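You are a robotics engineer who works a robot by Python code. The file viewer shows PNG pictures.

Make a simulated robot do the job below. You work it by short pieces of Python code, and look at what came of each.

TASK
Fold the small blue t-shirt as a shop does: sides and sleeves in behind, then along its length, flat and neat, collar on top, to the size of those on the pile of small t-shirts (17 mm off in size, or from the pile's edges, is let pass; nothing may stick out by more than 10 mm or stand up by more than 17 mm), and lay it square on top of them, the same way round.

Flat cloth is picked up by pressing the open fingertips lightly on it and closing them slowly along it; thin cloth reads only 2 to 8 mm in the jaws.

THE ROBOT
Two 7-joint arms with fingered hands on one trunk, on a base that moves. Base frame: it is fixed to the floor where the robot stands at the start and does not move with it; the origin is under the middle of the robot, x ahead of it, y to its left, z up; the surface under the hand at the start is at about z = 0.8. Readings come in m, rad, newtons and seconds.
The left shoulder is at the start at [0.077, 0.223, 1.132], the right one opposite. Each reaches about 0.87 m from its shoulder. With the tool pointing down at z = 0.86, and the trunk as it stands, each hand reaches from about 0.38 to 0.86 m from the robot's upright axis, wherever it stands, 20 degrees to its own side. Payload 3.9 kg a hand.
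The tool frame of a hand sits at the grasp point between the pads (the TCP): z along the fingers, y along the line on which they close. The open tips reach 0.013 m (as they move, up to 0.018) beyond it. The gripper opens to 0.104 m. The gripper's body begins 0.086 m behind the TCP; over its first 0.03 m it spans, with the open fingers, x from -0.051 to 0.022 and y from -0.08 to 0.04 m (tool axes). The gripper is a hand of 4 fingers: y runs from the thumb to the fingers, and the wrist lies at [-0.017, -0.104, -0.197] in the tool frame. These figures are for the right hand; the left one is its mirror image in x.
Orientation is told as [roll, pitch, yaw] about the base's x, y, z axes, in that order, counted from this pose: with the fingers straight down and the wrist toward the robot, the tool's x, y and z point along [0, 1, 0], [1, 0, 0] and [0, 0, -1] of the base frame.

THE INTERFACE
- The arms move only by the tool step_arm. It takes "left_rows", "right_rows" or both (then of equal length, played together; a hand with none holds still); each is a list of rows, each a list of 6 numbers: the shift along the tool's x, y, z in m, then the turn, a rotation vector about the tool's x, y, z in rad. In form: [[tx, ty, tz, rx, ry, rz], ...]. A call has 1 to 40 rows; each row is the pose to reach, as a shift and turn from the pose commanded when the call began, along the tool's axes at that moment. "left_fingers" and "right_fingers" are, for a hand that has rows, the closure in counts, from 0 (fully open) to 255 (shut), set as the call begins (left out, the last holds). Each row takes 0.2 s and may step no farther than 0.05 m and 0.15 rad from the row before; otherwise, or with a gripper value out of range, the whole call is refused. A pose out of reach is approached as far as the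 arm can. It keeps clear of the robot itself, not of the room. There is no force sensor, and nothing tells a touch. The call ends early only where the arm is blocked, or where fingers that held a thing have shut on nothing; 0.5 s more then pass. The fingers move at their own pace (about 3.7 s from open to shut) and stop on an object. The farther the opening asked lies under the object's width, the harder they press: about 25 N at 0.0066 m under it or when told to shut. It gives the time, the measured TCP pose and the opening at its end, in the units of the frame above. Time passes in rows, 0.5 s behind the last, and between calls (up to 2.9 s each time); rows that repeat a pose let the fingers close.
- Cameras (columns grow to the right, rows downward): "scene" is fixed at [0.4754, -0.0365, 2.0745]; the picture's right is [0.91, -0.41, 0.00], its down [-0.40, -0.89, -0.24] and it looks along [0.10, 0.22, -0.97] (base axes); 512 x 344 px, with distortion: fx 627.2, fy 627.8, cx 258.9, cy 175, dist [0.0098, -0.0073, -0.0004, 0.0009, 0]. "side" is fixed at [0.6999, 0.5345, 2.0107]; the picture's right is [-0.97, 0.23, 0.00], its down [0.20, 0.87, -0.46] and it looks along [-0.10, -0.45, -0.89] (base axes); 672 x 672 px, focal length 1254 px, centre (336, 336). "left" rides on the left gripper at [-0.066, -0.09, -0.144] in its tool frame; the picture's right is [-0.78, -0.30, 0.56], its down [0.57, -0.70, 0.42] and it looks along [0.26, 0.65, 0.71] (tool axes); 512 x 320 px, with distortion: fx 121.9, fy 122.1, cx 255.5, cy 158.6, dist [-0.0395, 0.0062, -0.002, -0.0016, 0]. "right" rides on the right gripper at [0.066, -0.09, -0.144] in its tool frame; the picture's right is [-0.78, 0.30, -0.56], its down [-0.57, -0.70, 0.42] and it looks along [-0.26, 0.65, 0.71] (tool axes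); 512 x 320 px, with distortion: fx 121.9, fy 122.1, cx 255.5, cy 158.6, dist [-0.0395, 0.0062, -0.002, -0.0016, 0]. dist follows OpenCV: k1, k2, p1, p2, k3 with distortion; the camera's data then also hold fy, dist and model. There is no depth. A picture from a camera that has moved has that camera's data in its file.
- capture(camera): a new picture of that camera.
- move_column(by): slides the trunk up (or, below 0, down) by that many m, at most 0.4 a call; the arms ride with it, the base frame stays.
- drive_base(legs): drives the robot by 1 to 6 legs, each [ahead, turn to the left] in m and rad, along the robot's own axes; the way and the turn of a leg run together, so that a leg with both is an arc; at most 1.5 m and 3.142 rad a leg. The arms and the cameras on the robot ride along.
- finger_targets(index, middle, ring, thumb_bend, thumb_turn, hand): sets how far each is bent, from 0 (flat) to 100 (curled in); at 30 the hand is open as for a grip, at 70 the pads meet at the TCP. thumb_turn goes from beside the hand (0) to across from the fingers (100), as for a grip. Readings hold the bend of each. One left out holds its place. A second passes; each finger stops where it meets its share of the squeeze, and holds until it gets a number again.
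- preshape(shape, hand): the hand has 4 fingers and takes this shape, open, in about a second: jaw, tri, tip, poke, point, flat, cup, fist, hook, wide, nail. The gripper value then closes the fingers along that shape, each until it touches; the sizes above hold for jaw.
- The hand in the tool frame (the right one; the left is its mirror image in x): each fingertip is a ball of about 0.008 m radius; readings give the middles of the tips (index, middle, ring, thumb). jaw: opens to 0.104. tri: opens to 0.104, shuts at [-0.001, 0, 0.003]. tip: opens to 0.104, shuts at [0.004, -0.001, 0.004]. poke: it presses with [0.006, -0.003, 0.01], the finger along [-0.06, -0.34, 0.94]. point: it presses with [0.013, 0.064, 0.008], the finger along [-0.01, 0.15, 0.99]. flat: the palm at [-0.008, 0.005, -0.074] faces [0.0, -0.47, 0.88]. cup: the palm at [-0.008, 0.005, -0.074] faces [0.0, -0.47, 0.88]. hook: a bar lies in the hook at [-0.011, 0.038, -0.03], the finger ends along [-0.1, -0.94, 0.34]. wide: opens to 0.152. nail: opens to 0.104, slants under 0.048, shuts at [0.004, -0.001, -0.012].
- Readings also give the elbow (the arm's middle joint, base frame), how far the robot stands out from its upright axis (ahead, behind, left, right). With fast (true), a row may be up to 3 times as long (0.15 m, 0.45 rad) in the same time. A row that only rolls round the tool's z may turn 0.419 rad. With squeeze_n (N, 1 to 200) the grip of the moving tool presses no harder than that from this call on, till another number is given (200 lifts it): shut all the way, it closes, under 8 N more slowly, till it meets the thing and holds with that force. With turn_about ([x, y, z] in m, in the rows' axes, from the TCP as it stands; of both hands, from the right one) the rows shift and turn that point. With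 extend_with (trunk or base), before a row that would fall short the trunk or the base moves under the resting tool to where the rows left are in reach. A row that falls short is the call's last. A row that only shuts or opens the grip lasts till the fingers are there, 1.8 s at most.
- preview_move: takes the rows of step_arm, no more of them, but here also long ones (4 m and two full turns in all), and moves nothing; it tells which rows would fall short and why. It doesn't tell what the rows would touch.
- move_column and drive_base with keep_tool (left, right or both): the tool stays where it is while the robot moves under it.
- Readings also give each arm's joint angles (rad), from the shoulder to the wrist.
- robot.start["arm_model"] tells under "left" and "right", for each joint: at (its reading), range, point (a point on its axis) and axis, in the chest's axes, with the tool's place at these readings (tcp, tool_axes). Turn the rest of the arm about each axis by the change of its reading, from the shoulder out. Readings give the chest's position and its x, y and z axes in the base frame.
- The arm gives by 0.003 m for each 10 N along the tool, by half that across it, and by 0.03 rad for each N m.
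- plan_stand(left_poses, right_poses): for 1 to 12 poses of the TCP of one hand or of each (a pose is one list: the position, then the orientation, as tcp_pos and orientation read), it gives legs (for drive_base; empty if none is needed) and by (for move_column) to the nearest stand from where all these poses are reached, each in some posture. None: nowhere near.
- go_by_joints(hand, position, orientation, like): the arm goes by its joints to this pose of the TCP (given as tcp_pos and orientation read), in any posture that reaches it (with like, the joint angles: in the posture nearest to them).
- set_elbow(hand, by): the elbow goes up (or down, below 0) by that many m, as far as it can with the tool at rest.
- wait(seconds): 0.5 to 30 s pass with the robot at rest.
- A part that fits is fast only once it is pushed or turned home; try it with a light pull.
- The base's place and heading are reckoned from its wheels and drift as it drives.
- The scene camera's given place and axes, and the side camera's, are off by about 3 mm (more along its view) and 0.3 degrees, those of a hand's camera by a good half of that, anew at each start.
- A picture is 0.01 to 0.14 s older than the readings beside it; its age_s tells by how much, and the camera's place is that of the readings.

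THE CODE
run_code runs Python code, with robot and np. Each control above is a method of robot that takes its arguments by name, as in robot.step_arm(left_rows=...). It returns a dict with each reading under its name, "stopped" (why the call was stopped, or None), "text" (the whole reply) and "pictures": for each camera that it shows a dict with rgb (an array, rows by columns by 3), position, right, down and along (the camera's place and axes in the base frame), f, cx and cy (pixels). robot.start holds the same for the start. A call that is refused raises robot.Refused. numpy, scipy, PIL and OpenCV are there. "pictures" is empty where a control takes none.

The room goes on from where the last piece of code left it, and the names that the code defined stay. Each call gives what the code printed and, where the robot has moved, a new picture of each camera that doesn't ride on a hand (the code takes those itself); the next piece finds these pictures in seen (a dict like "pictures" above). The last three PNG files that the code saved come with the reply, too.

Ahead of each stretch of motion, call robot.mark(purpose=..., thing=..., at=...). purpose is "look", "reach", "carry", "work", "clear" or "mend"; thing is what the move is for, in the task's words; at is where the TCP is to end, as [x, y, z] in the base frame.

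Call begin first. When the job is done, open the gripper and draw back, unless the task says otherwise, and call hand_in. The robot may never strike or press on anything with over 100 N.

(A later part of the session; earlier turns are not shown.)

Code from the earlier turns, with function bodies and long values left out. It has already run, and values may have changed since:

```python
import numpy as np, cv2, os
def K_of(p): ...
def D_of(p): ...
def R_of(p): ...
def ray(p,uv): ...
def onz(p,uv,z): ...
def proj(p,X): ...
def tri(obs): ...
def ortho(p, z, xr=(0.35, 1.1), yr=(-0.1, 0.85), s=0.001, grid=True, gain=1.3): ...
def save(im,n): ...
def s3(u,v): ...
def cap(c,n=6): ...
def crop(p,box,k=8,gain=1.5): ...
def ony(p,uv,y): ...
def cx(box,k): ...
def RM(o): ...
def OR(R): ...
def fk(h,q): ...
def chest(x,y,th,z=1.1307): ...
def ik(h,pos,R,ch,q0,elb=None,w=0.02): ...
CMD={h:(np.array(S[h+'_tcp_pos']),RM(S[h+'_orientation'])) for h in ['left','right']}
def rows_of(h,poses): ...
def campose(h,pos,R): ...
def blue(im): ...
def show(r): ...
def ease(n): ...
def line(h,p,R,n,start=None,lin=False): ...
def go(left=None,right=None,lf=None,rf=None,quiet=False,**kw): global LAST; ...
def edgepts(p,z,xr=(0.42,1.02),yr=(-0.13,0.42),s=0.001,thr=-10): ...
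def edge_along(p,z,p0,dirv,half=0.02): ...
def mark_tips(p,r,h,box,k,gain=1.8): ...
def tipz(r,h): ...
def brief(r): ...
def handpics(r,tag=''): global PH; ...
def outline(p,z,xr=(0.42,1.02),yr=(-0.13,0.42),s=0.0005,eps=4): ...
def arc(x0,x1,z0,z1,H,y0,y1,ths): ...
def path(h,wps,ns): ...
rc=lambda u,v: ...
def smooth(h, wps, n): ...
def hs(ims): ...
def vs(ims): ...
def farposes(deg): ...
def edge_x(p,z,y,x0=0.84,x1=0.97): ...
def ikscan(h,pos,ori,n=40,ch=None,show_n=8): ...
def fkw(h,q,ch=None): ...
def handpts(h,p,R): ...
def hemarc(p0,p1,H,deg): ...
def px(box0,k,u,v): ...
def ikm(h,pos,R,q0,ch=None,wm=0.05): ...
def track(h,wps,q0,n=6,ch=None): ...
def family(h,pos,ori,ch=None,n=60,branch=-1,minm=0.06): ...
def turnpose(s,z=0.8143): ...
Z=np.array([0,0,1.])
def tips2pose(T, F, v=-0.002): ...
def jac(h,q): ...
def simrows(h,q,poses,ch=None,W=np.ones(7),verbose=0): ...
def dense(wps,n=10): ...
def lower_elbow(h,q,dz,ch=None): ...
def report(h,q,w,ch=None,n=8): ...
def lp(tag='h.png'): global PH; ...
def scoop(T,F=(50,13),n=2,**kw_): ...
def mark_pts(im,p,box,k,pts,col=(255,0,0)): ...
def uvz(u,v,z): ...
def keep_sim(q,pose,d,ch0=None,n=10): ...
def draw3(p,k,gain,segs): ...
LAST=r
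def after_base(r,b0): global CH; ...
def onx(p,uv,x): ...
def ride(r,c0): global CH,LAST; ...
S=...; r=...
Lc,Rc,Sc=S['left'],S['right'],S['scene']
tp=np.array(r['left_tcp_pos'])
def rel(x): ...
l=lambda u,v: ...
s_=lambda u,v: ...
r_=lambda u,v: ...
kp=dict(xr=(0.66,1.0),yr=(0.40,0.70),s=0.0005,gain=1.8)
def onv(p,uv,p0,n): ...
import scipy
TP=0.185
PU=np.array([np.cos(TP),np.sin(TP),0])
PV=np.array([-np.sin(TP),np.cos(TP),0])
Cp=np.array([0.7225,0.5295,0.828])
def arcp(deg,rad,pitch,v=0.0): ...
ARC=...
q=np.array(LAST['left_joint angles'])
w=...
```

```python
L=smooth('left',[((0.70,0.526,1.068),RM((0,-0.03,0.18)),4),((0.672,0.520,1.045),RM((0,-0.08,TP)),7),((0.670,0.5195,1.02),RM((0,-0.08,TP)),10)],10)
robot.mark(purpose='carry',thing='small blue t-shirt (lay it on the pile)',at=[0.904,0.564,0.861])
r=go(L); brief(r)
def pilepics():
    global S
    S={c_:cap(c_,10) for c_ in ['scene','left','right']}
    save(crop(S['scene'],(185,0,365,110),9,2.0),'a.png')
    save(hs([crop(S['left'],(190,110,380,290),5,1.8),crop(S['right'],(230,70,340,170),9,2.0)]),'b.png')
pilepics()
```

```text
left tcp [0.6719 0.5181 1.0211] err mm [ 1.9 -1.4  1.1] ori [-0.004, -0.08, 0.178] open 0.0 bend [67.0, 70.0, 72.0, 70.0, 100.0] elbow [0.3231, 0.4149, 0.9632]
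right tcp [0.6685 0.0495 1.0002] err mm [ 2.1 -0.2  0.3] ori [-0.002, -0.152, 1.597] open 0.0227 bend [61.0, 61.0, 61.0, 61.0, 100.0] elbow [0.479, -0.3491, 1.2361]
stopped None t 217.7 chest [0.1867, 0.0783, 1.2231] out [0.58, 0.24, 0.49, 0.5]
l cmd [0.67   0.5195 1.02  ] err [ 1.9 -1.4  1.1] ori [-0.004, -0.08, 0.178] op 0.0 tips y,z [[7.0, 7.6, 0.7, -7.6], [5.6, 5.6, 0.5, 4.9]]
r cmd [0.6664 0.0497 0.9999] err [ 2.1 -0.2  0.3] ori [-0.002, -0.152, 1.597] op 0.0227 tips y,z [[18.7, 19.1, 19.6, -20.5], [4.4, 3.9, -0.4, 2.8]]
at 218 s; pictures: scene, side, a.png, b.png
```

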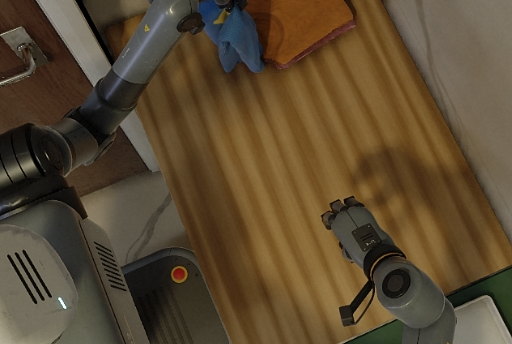

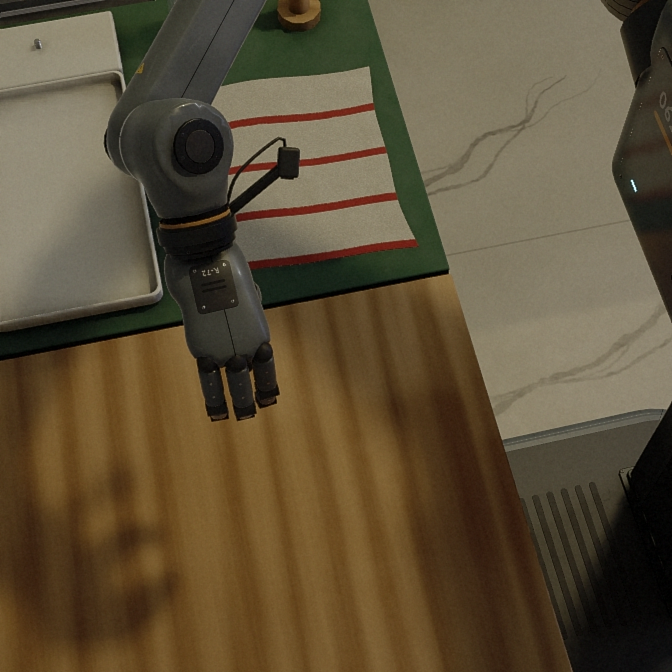

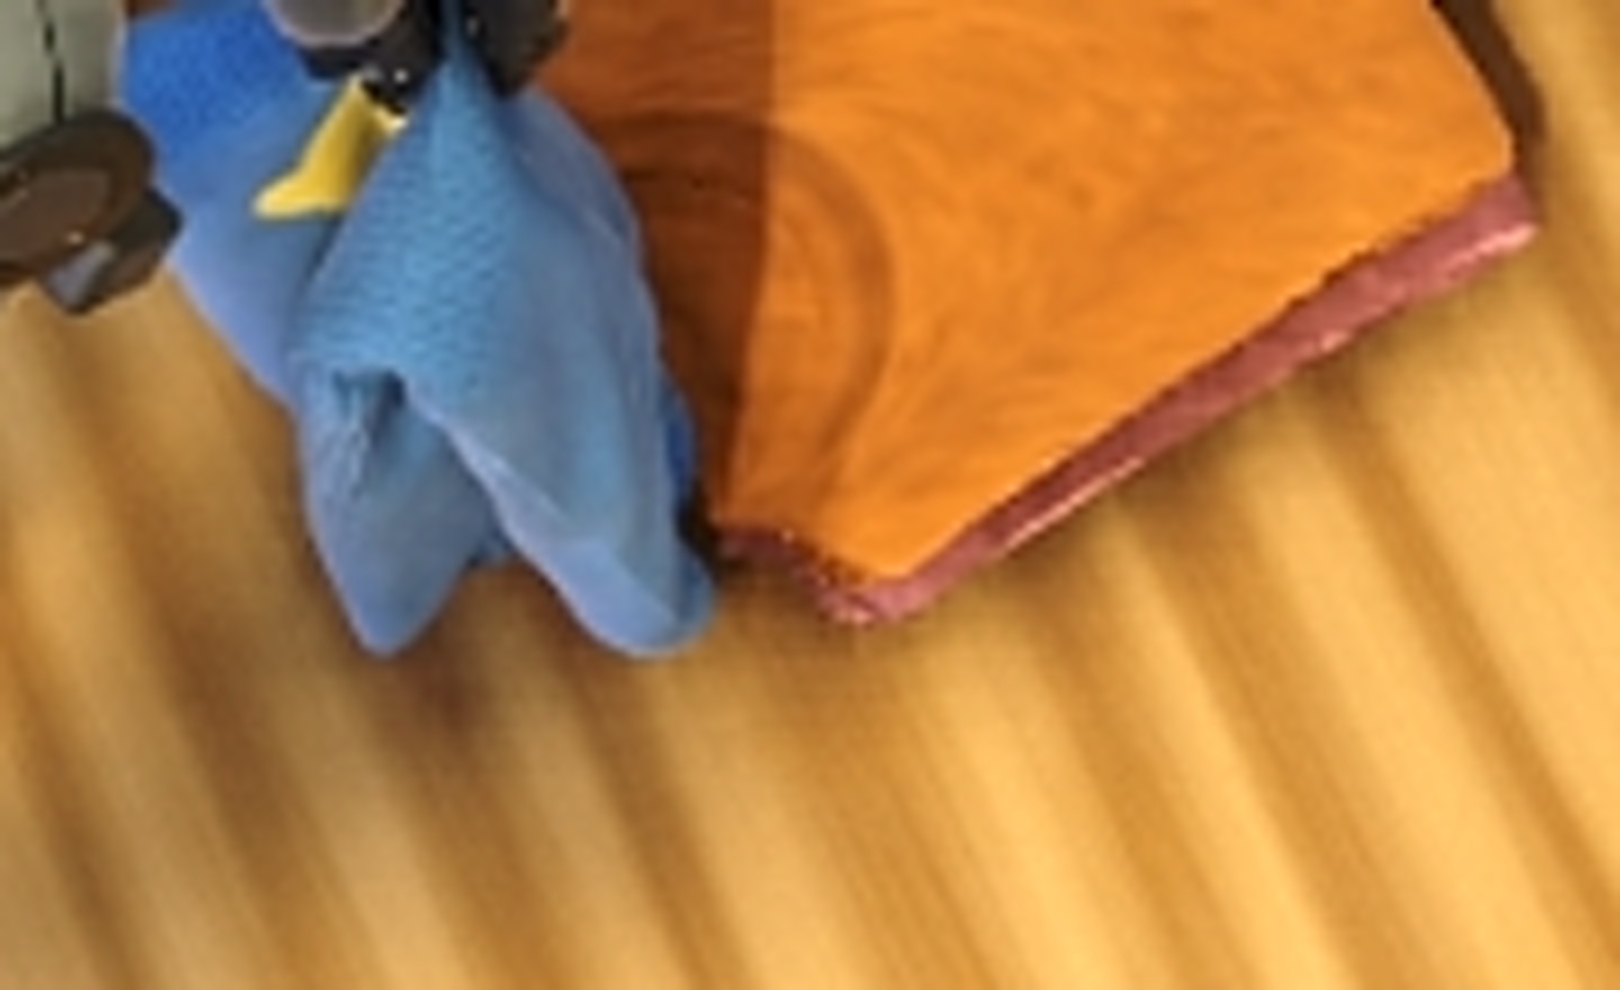

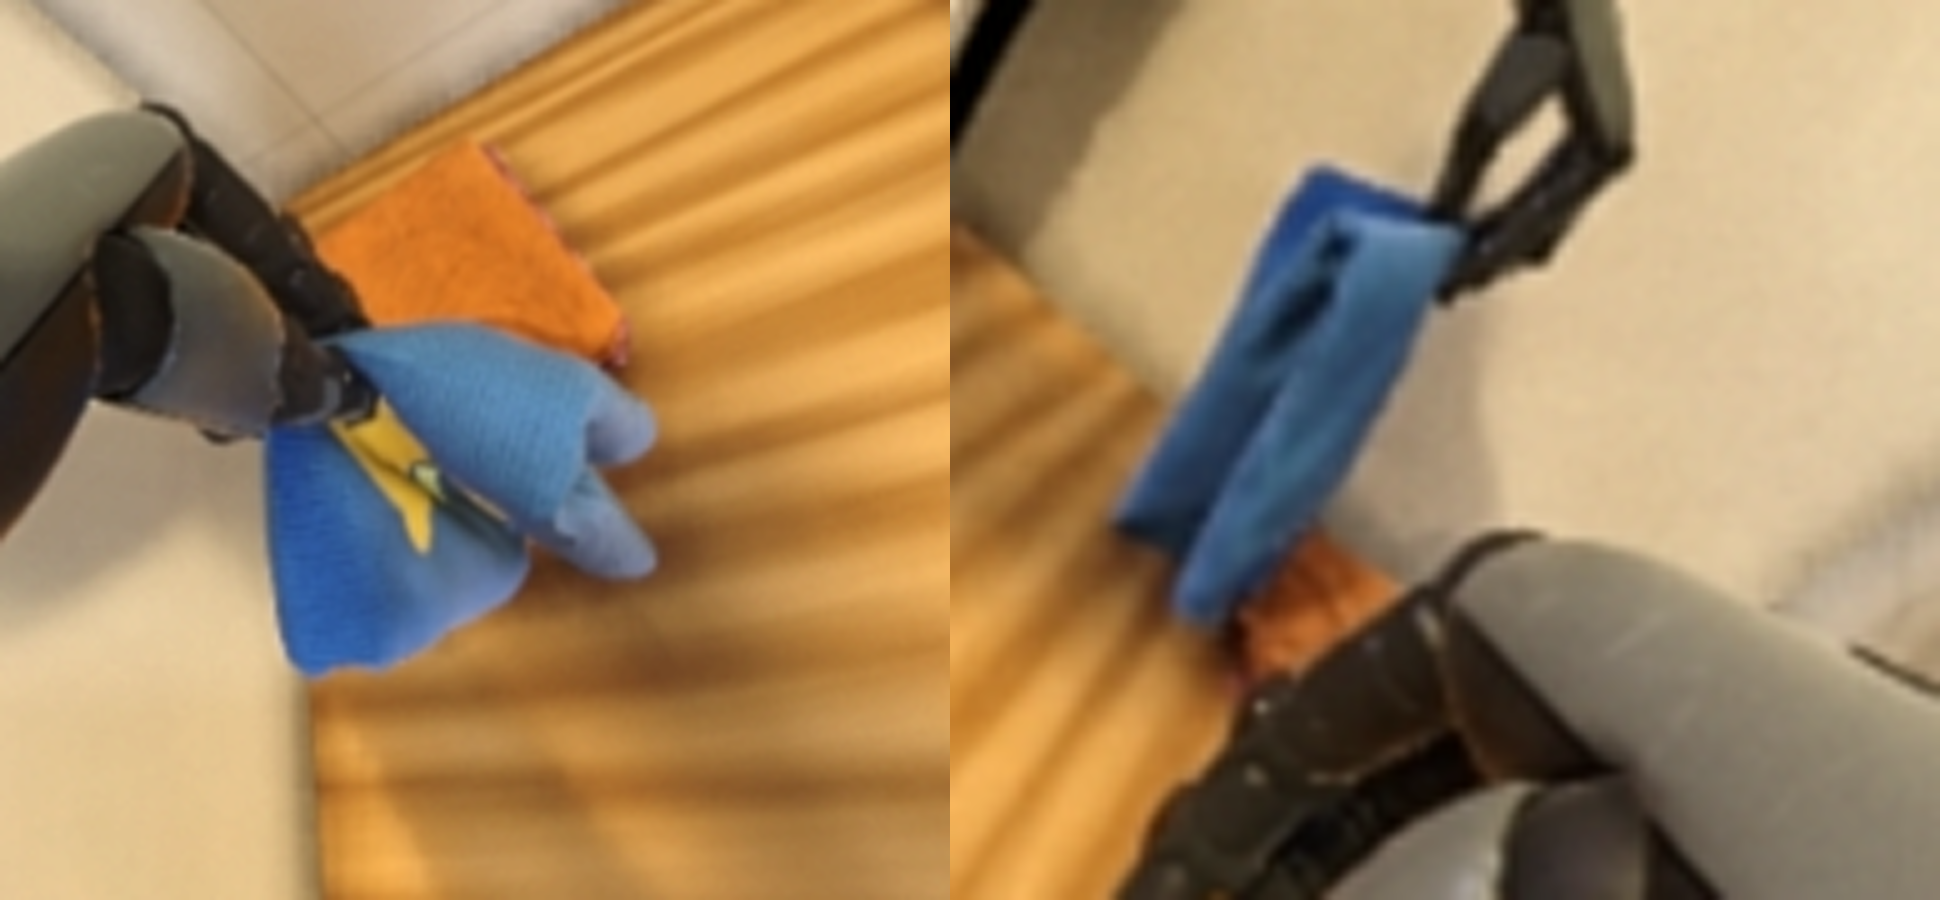

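```python
L=smooth('left',[(*arcp(0,0.192,0.10),3),(*arcp(15,0.190,0.25),6),(*arcp(30,0.188,0.36),9),(*arcp(45,0.186,0.33),12.5)],12)
r=go(L); brief(r)
def pilepics():
    global S
    S={c_:cap(c_,10) for c_ in ['scene','left','right']}
    save(crop(S['scene'],(205,0,385,100),9,2.0),'a.png')
    save(hs([crop(S['left'],(190,120,400,320),5,1.8),crop(S['right'],(240,80,330,170),9,2.0)]),'b.png')
    save(crop(S['left'],(190,120,420,320),6,1.8),'b.png')
    save(crop(S['right'],(240,80,350,170),10,2.0),'c.png')
pilepics()
```

```text
left tcp [0.8543 0.5522 0.9613] err mm [ 2.5 -1.5  1.8] ori [-0.007, 0.326, 0.182] open 0.0 bend [67.0, 70.0, 72.0, 70.0, 100.0] elbow [0.499, 0.4331, 1.107]
right tcp [0.6686 0.0496 1.0001] err mm [ 2.2 -0.1  0.2] ori [-0.002, -0.151, 1.597] open 0.0227 bend [61.0, 61.0, 61.0, 61.0, 100.0] elbow [0.479, -0.3491, 1.2361]
stopped None t 221.1 chest [0.1869, 0.0784, 1.2231] out [0.74, 0.24, 0.52, 0.5]
l cmd [0.8518 0.5537 0.9595] err [ 2.5 -1.5  1.8] ori [-0.007, 0.326, 0.182] op 0.0 tips y,z [[7.0, 7.6, 0.7, -7.6], [5.6, 5.6, 0.5, 4.9]]
r cmd [0.6664 0.0497 0.9999] err [ 2.2 -0.1  0.2] ori [-0.002, -0.151, 1.597] op 0.0227 tips y,z [[18.7, 19.1, 19.6, -20.5], [4.4, 3.9, -0.4, 2.8]]
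at 221 s; pictures: scene, side, a.png, b.png, c.png
```

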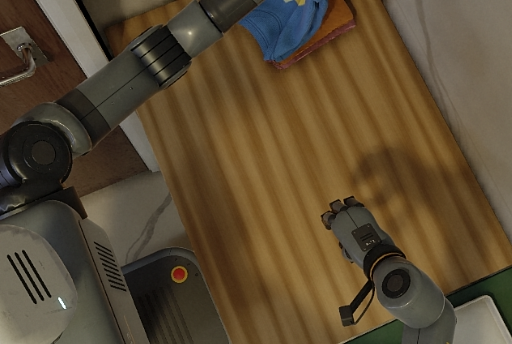

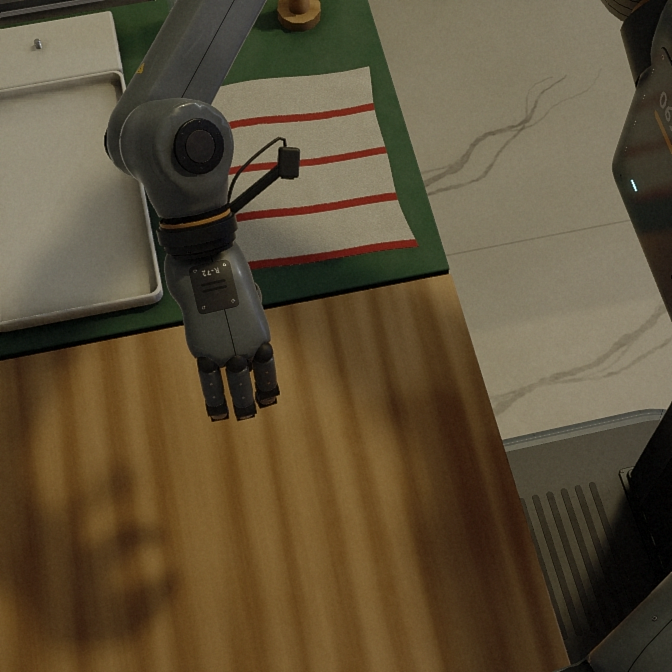

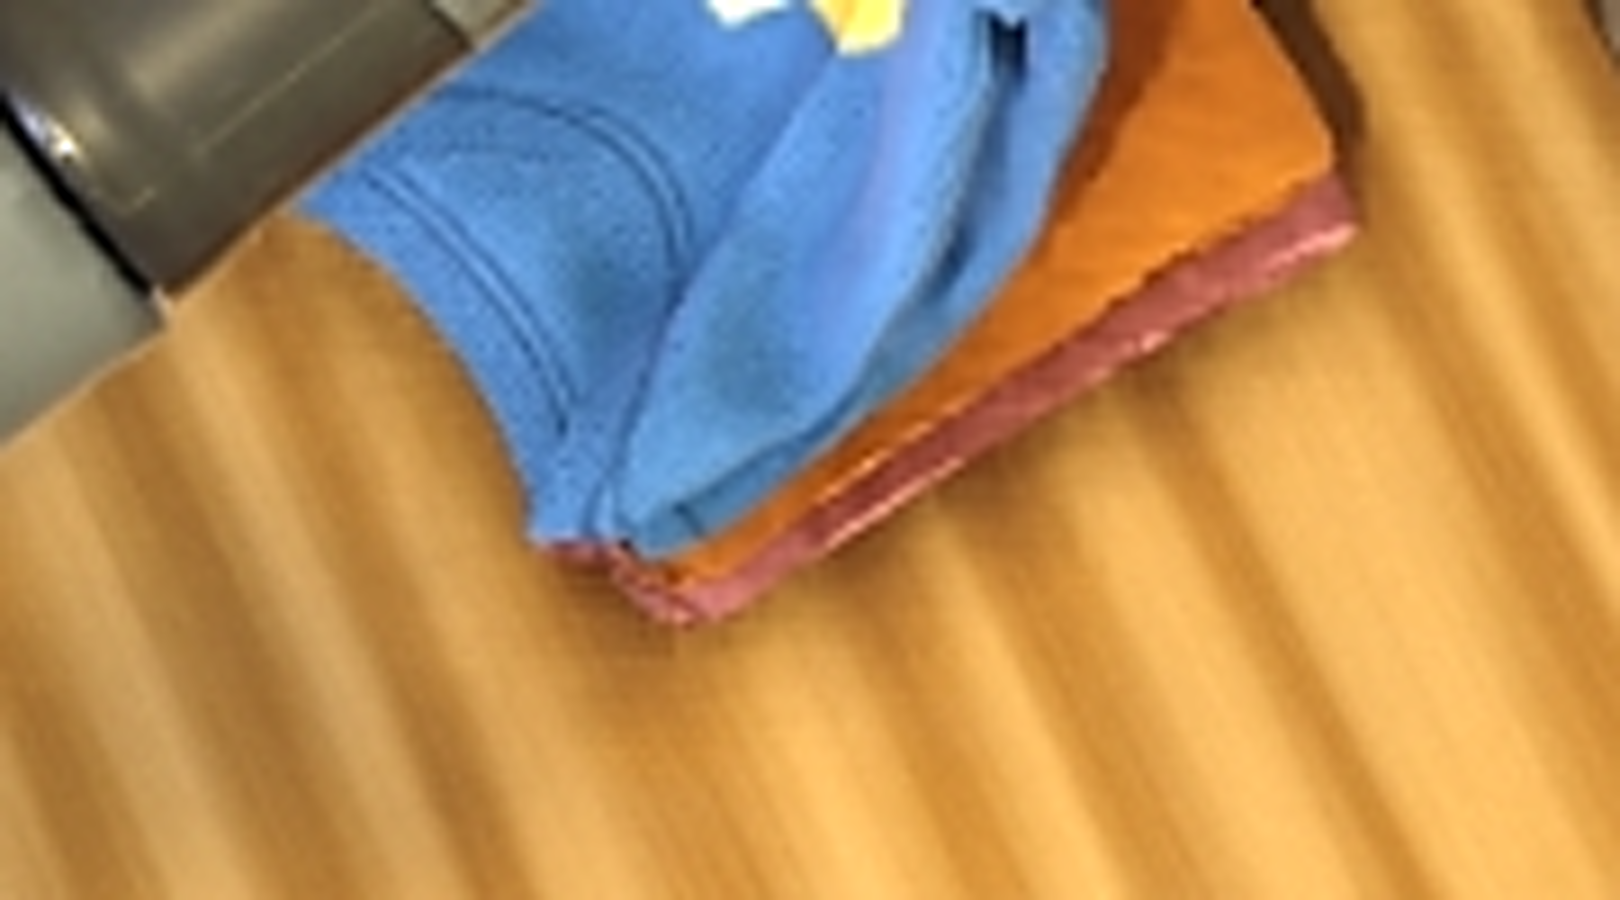

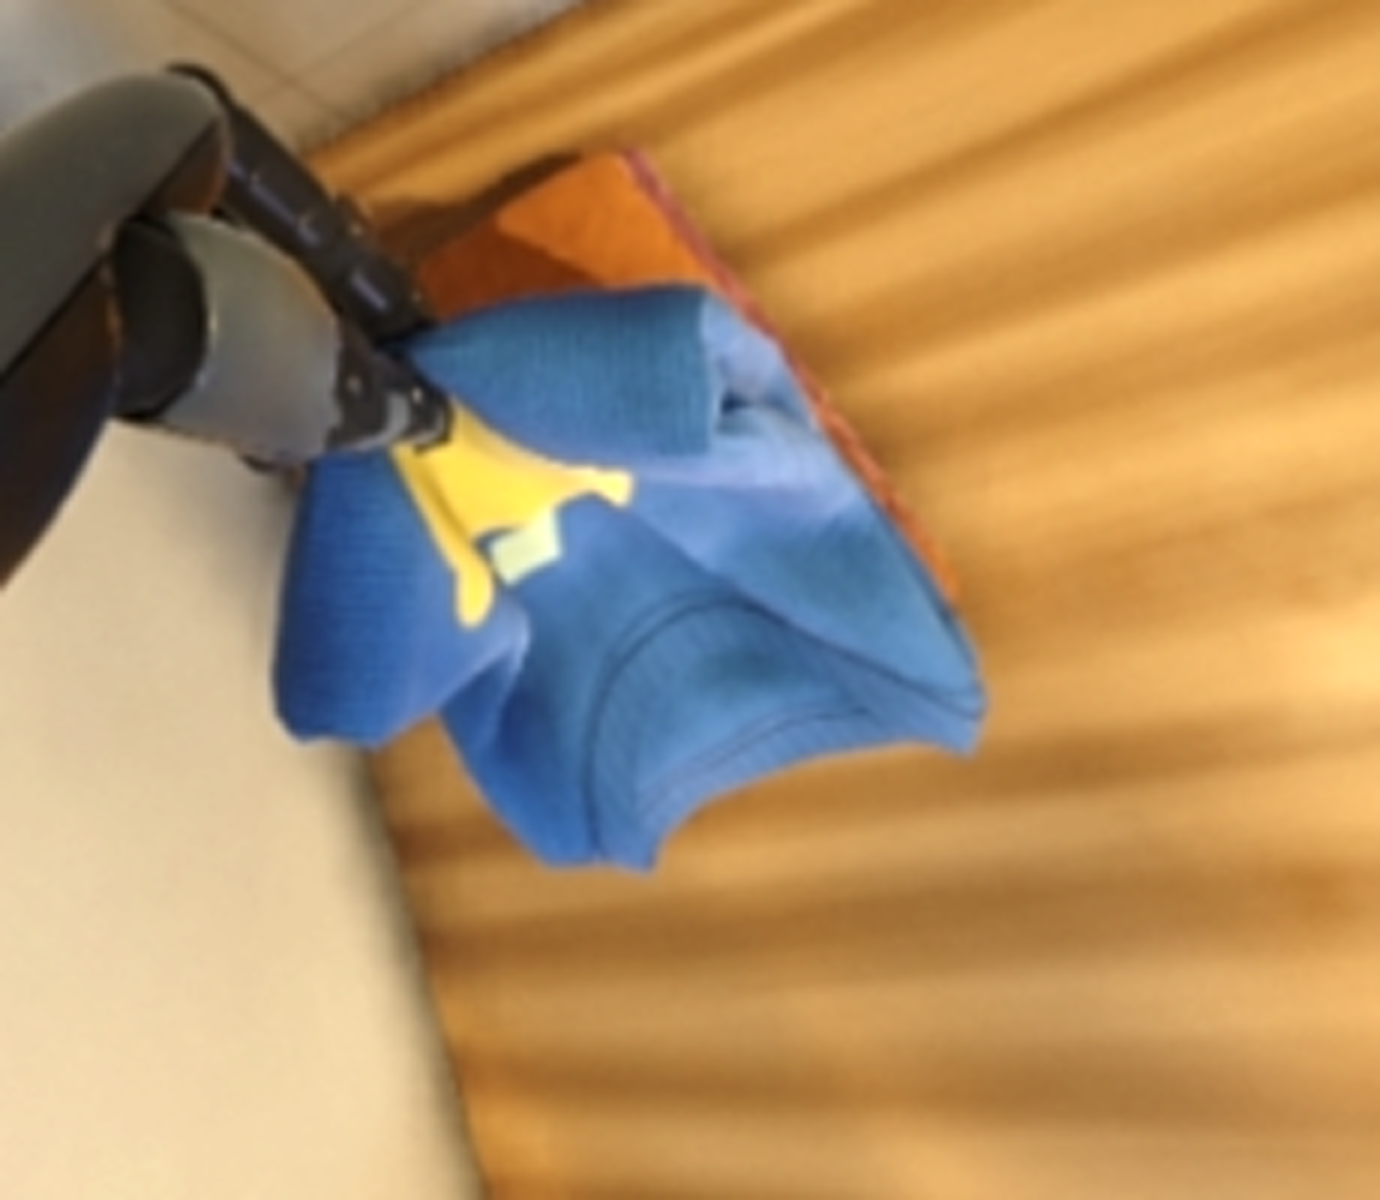

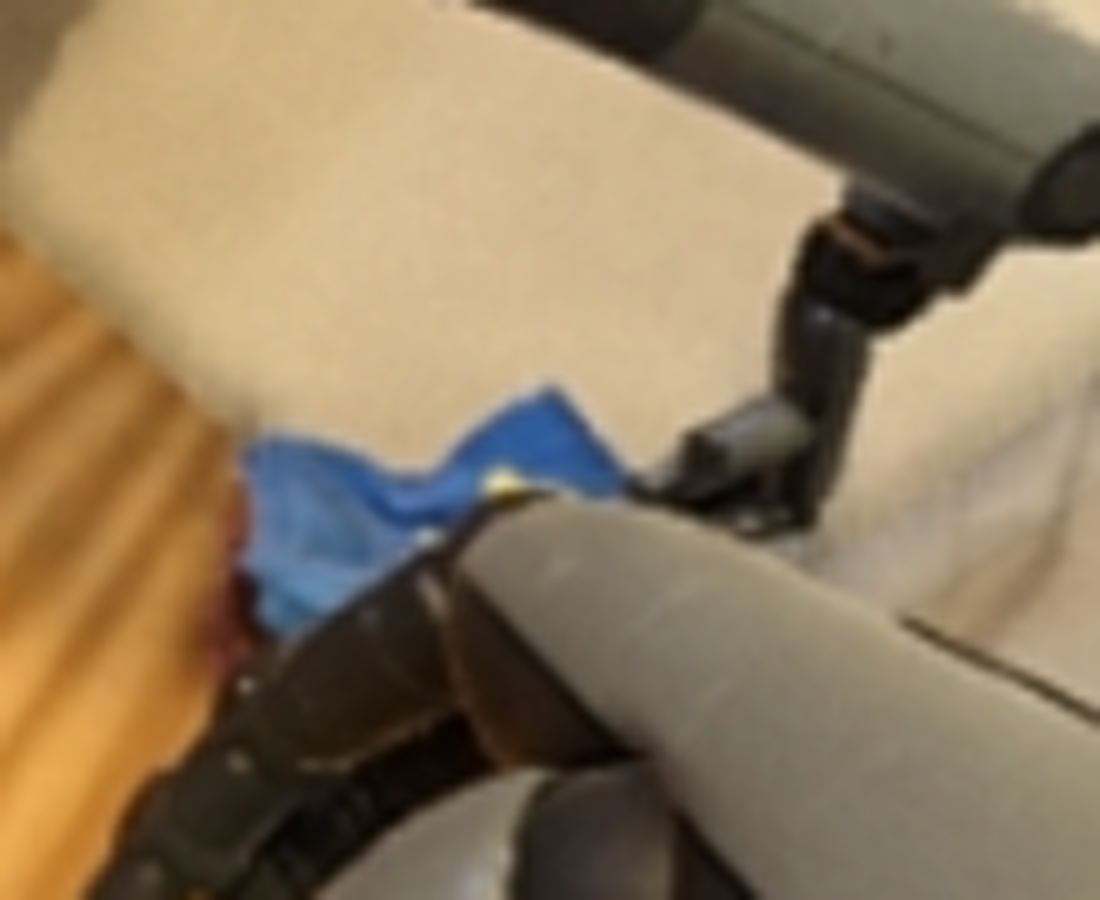

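```python
kp=dict(xr=(0.66,0.98),yr=(0.42,0.70),s=0.0004,gain=1.8)
ORANGE=np.array([[0.752,0.453],[0.933,0.487],[0.912,0.655],[0.720,0.625],[0.712,0.60],[0.702,0.581],[0.722,0.535],[0.717,0.478],[0.733,0.474]])
def ov(im,k=kp,pts=ORANGE,col=(255,0,0)):
    im=im.copy(); P_=np.stack([(k['yr'][1]-pts[:,1])/k['s'],(k['xr'][1]-pts[:,0])/k['s']],1).astype(np.int32)
    cv2.polylines(im,[P_],True,col,1); return im
save(hs([ov(ortho(S['left'],0.832,**kp)),ov(ortho(S['scene'],0.832,**kp))]),'a.png')
```

```text
at 221 s; pictures: a.png
```

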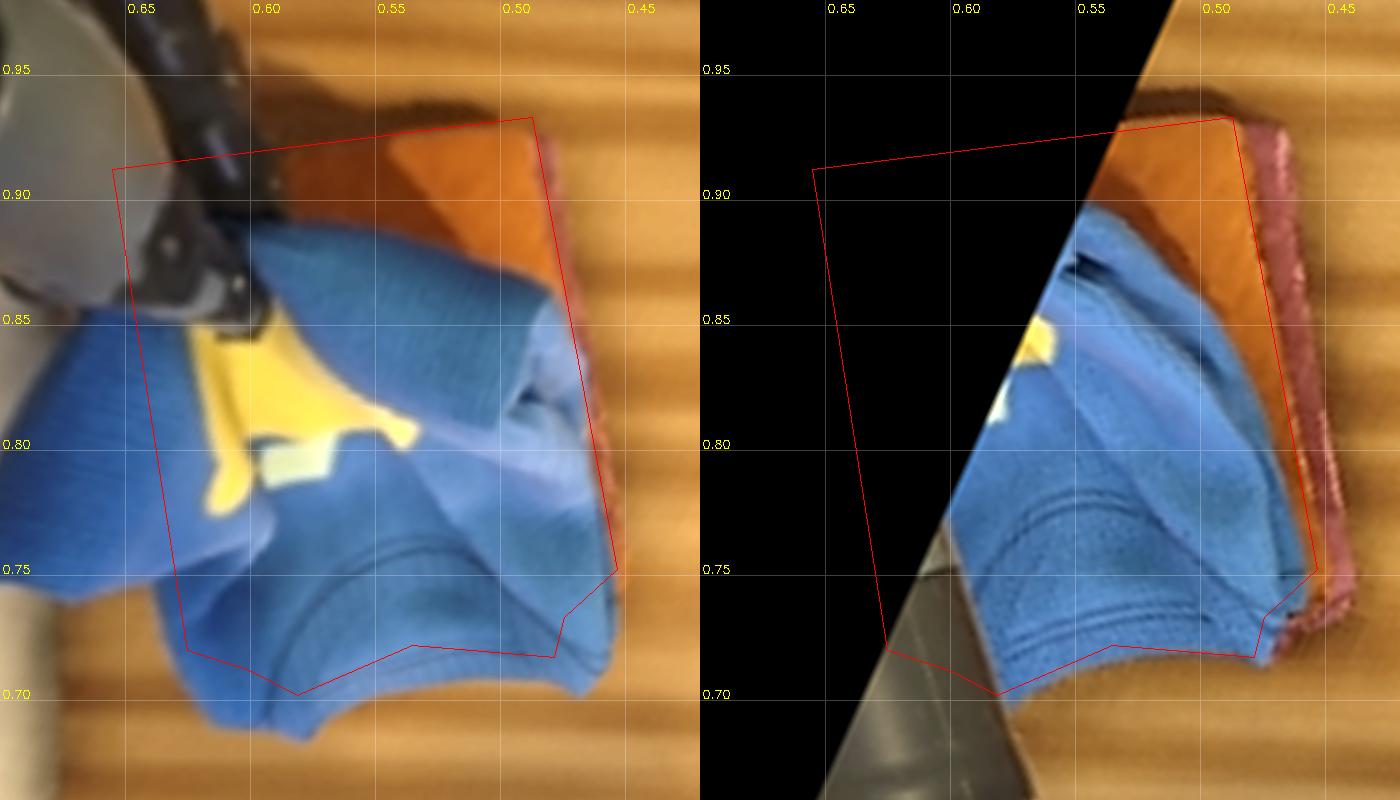

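```python
L=smooth('left',[(*arcp(58,0.188,0.25,0.001),3),(*arcp(70,0.191,0.15,0.001),7)],7)
print(robot.preview_move(left_rows=rows_of('left',L))['text'][:100])
r=go(L); brief(r); print(r['left_joint angles'])
pilepics()
save(hs([ov(ortho(S['left'],0.84,**kp)),ov(ortho(S['scene'],0.835,**kp))]),'a.png')
```

```text
every row is in reach
left fingertips at the last pose, as now bent (base frame): [[0.909, 0.556, 0.
left tcp [0.9015 0.5615 0.8959] err mm [ 2.8 -2.   2.6] ori [-0.004, 0.145, 0.181] open 0.0 bend [67.0, 70.0, 72.0, 70.0, 100.0] elbow [0.5059, 0.4201, 1.1071]
right tcp [0.6686 0.0494 1.0001] err mm [ 2.2 -0.3  0.2] ori [-0.002, -0.152, 1.597] open 0.0227 bend [61.0, 61.0, 61.0, 61.0, 100.0] elbow [0.479, -0.3491, 1.2361]
stopped None t 223.1 chest [0.1868, 0.0783, 1.2231] out [0.77, 0.24, 0.53, 0.5]
l cmd [0.8987 0.5635 0.8933] err [ 2.8 -2.   2.6] ori [-0.004, 0.145, 0.181] op 0.0 tips y,z [[7.0, 7.6, 0.7, -7.6], [5.6, 5.6, 0.5, 4.3]]
r cmd [0.6664 0.0497 0.9999] err [ 2.2 -0.3  0.2] ori [-0.002, -0.152, 1.597] op 0.0227 tips y,z [[18.7, 19.1, 19.6, -20.5], [4.4, 3.9, -0.4, 2.8]]
[0.885, 0.572, 0.026, 0.679, 0.463, -1.15, -0.035]
at 223 s; pictures: scene, side, b.png, c.png, a.png
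```

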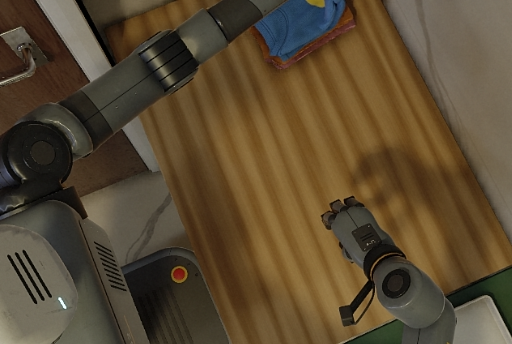

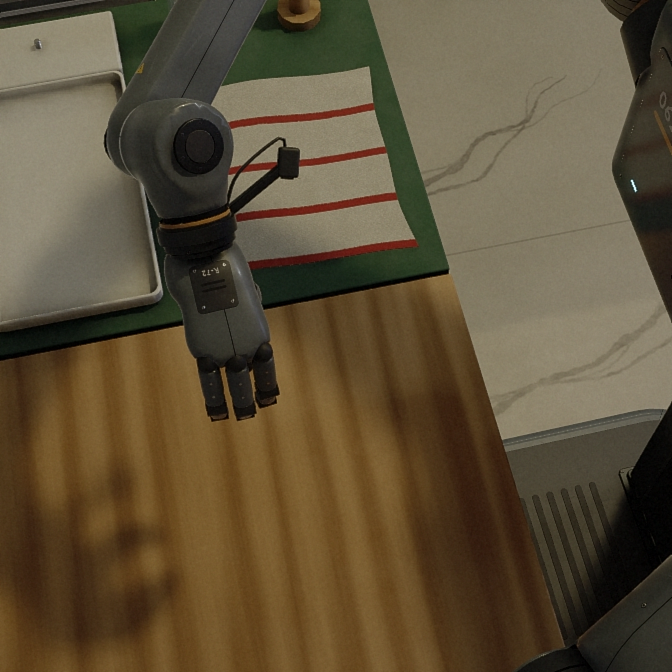

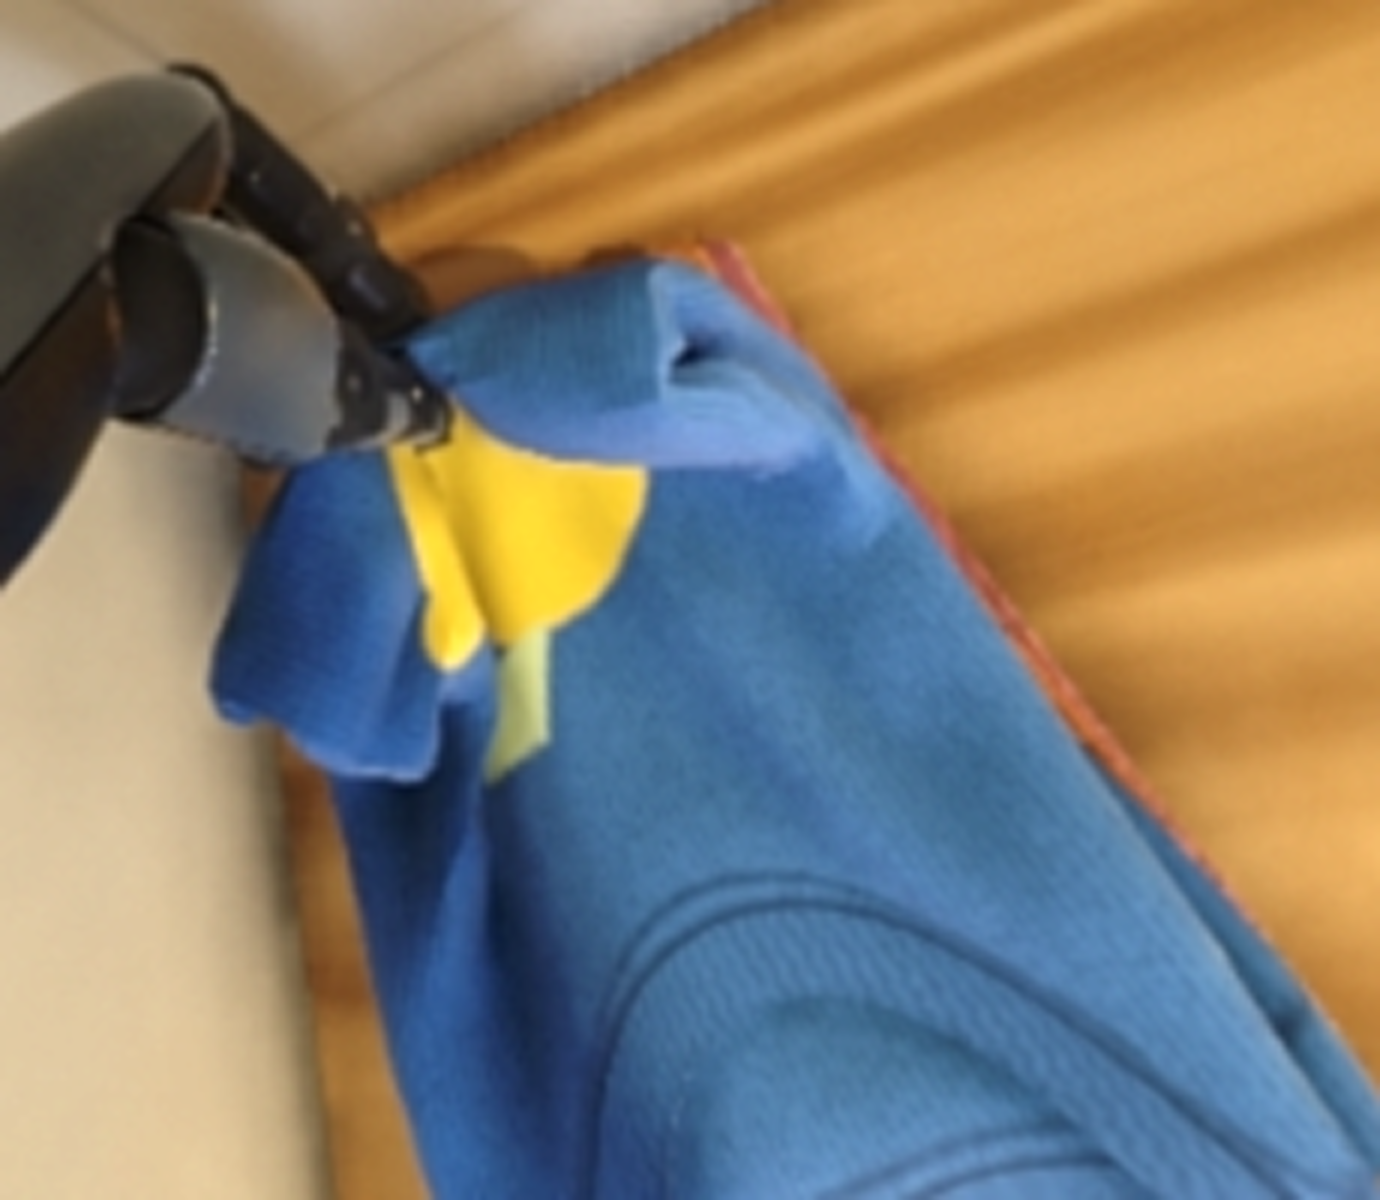

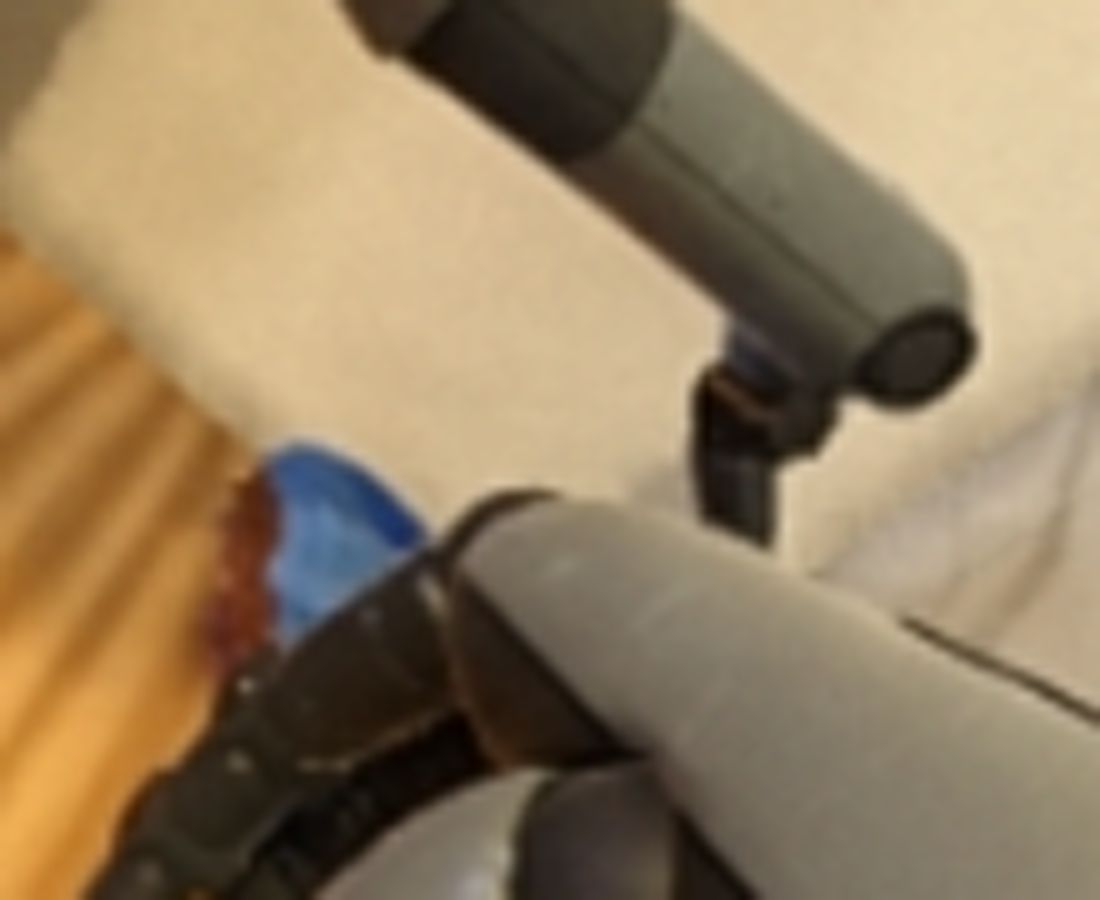

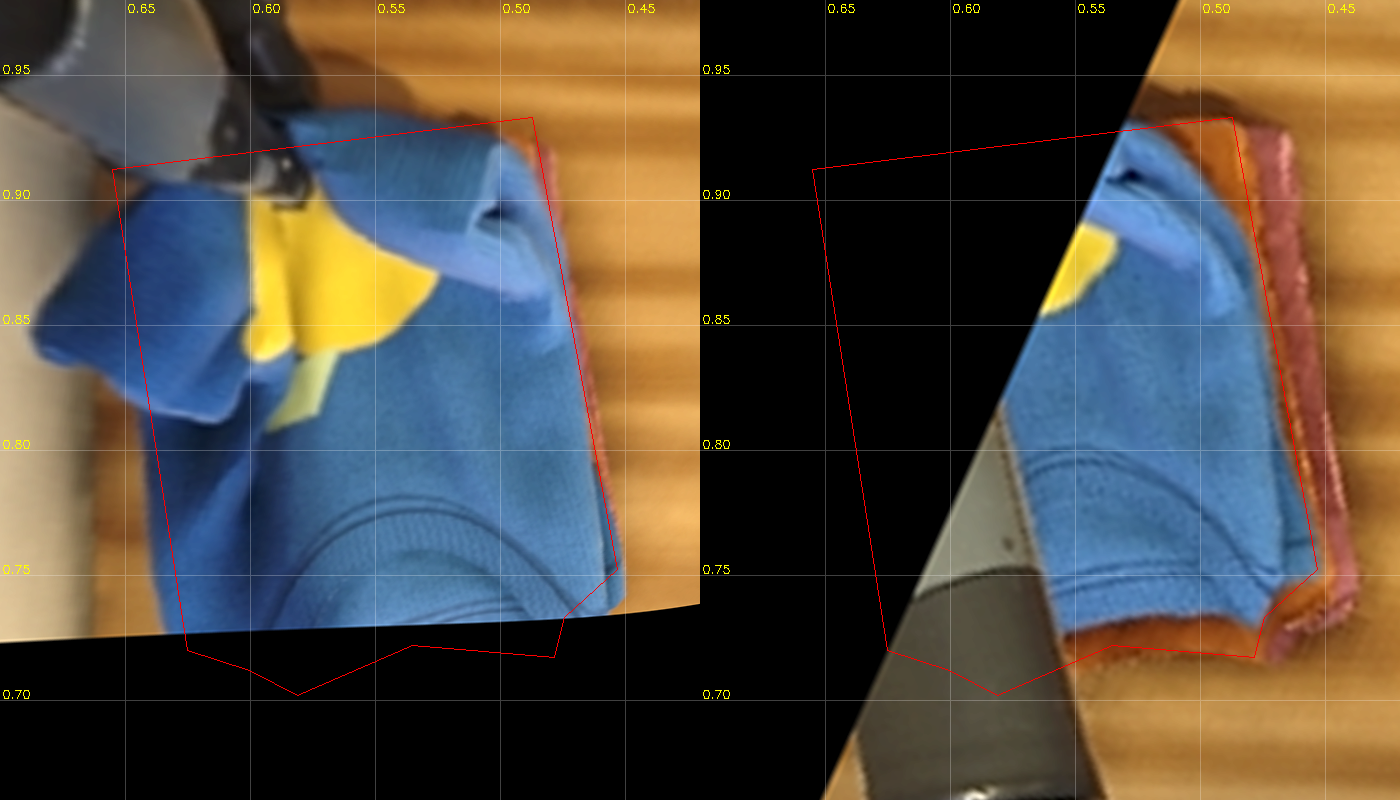

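```python
SB=dict(S)
robot.mark(purpose='mend',thing='small blue t-shirt (free its left corner)',at=[0.9,0.563,0.893])
r=robot.finger_targets(index=73,middle=73,ring=56,thumb_bend=73,hand='left'); LAST=r
print(r['text'][:700]); brief(r)
pilepics()
save(hs([ov(ortho(S['left'],0.84,**kp)),ov(ortho(S['scene'],0.84,**kp))]),'c.png')
```

```text
time: 224.4
left_tcp_pos: [0.9016, 0.5614, 0.8955]
left_orientation: [-0.004, 0.147, 0.181]
left_opening: 0.0119
left_shape: fingers
left_bend: [58.0, 70.0, 69.0, 70.0, 100.0]
left_fingertips: [[-0.0076, 0.0162, 0.0077], [0.0108, 0.0064, 0.003], [0.03, 0.0095, -0.0008], [0.0012, -0.0078, 0.0028]]
left_joint angles: [0.885, 0.572, 0.026, 0.675, 0.464, -1.148, -0.037]
left_elbow: [0.5059, 0.4201, 1.1071]
right_tcp_pos: [0.6685, 0.0495, 1.0001]
right_orientation: [-0.002, -0.152, 1.597]
right_opening: 0.0227
right_shape: jaw
right_bend: [61.0, 61.0, 61.0, 61.0, 100.0]
right_fingertips: [[0.0079, 0.0187, 0.0044], [-0.0103, 0.0191, 0.0039], [-0.0311, 0.0196, -0.0004], [-0.0008, -0.0205, 0.0028]]

l cmd [0.8987 0.5635 0.8933] err [ 2.9 -2.1  2.2] ori [-0.004, 0.147, 0.181] op 0.0119 tips y,z [[16.2, 6.4, 9.5, -7.8], [7.7, 3.0, -0.8, 2.8]]
r cmd [0.6664 0.0497 0.9999] err [ 2.1 -0.2  0.2] ori [-0.002, -0.152, 1.597] op 0.0227 tips y,z [[18.7, 19.1, 19.6, -20.5], [4.4, 3.9, -0.4, 2.8]]
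at 225 s; pictures: scene, side, a.png, b.png, c.png
```

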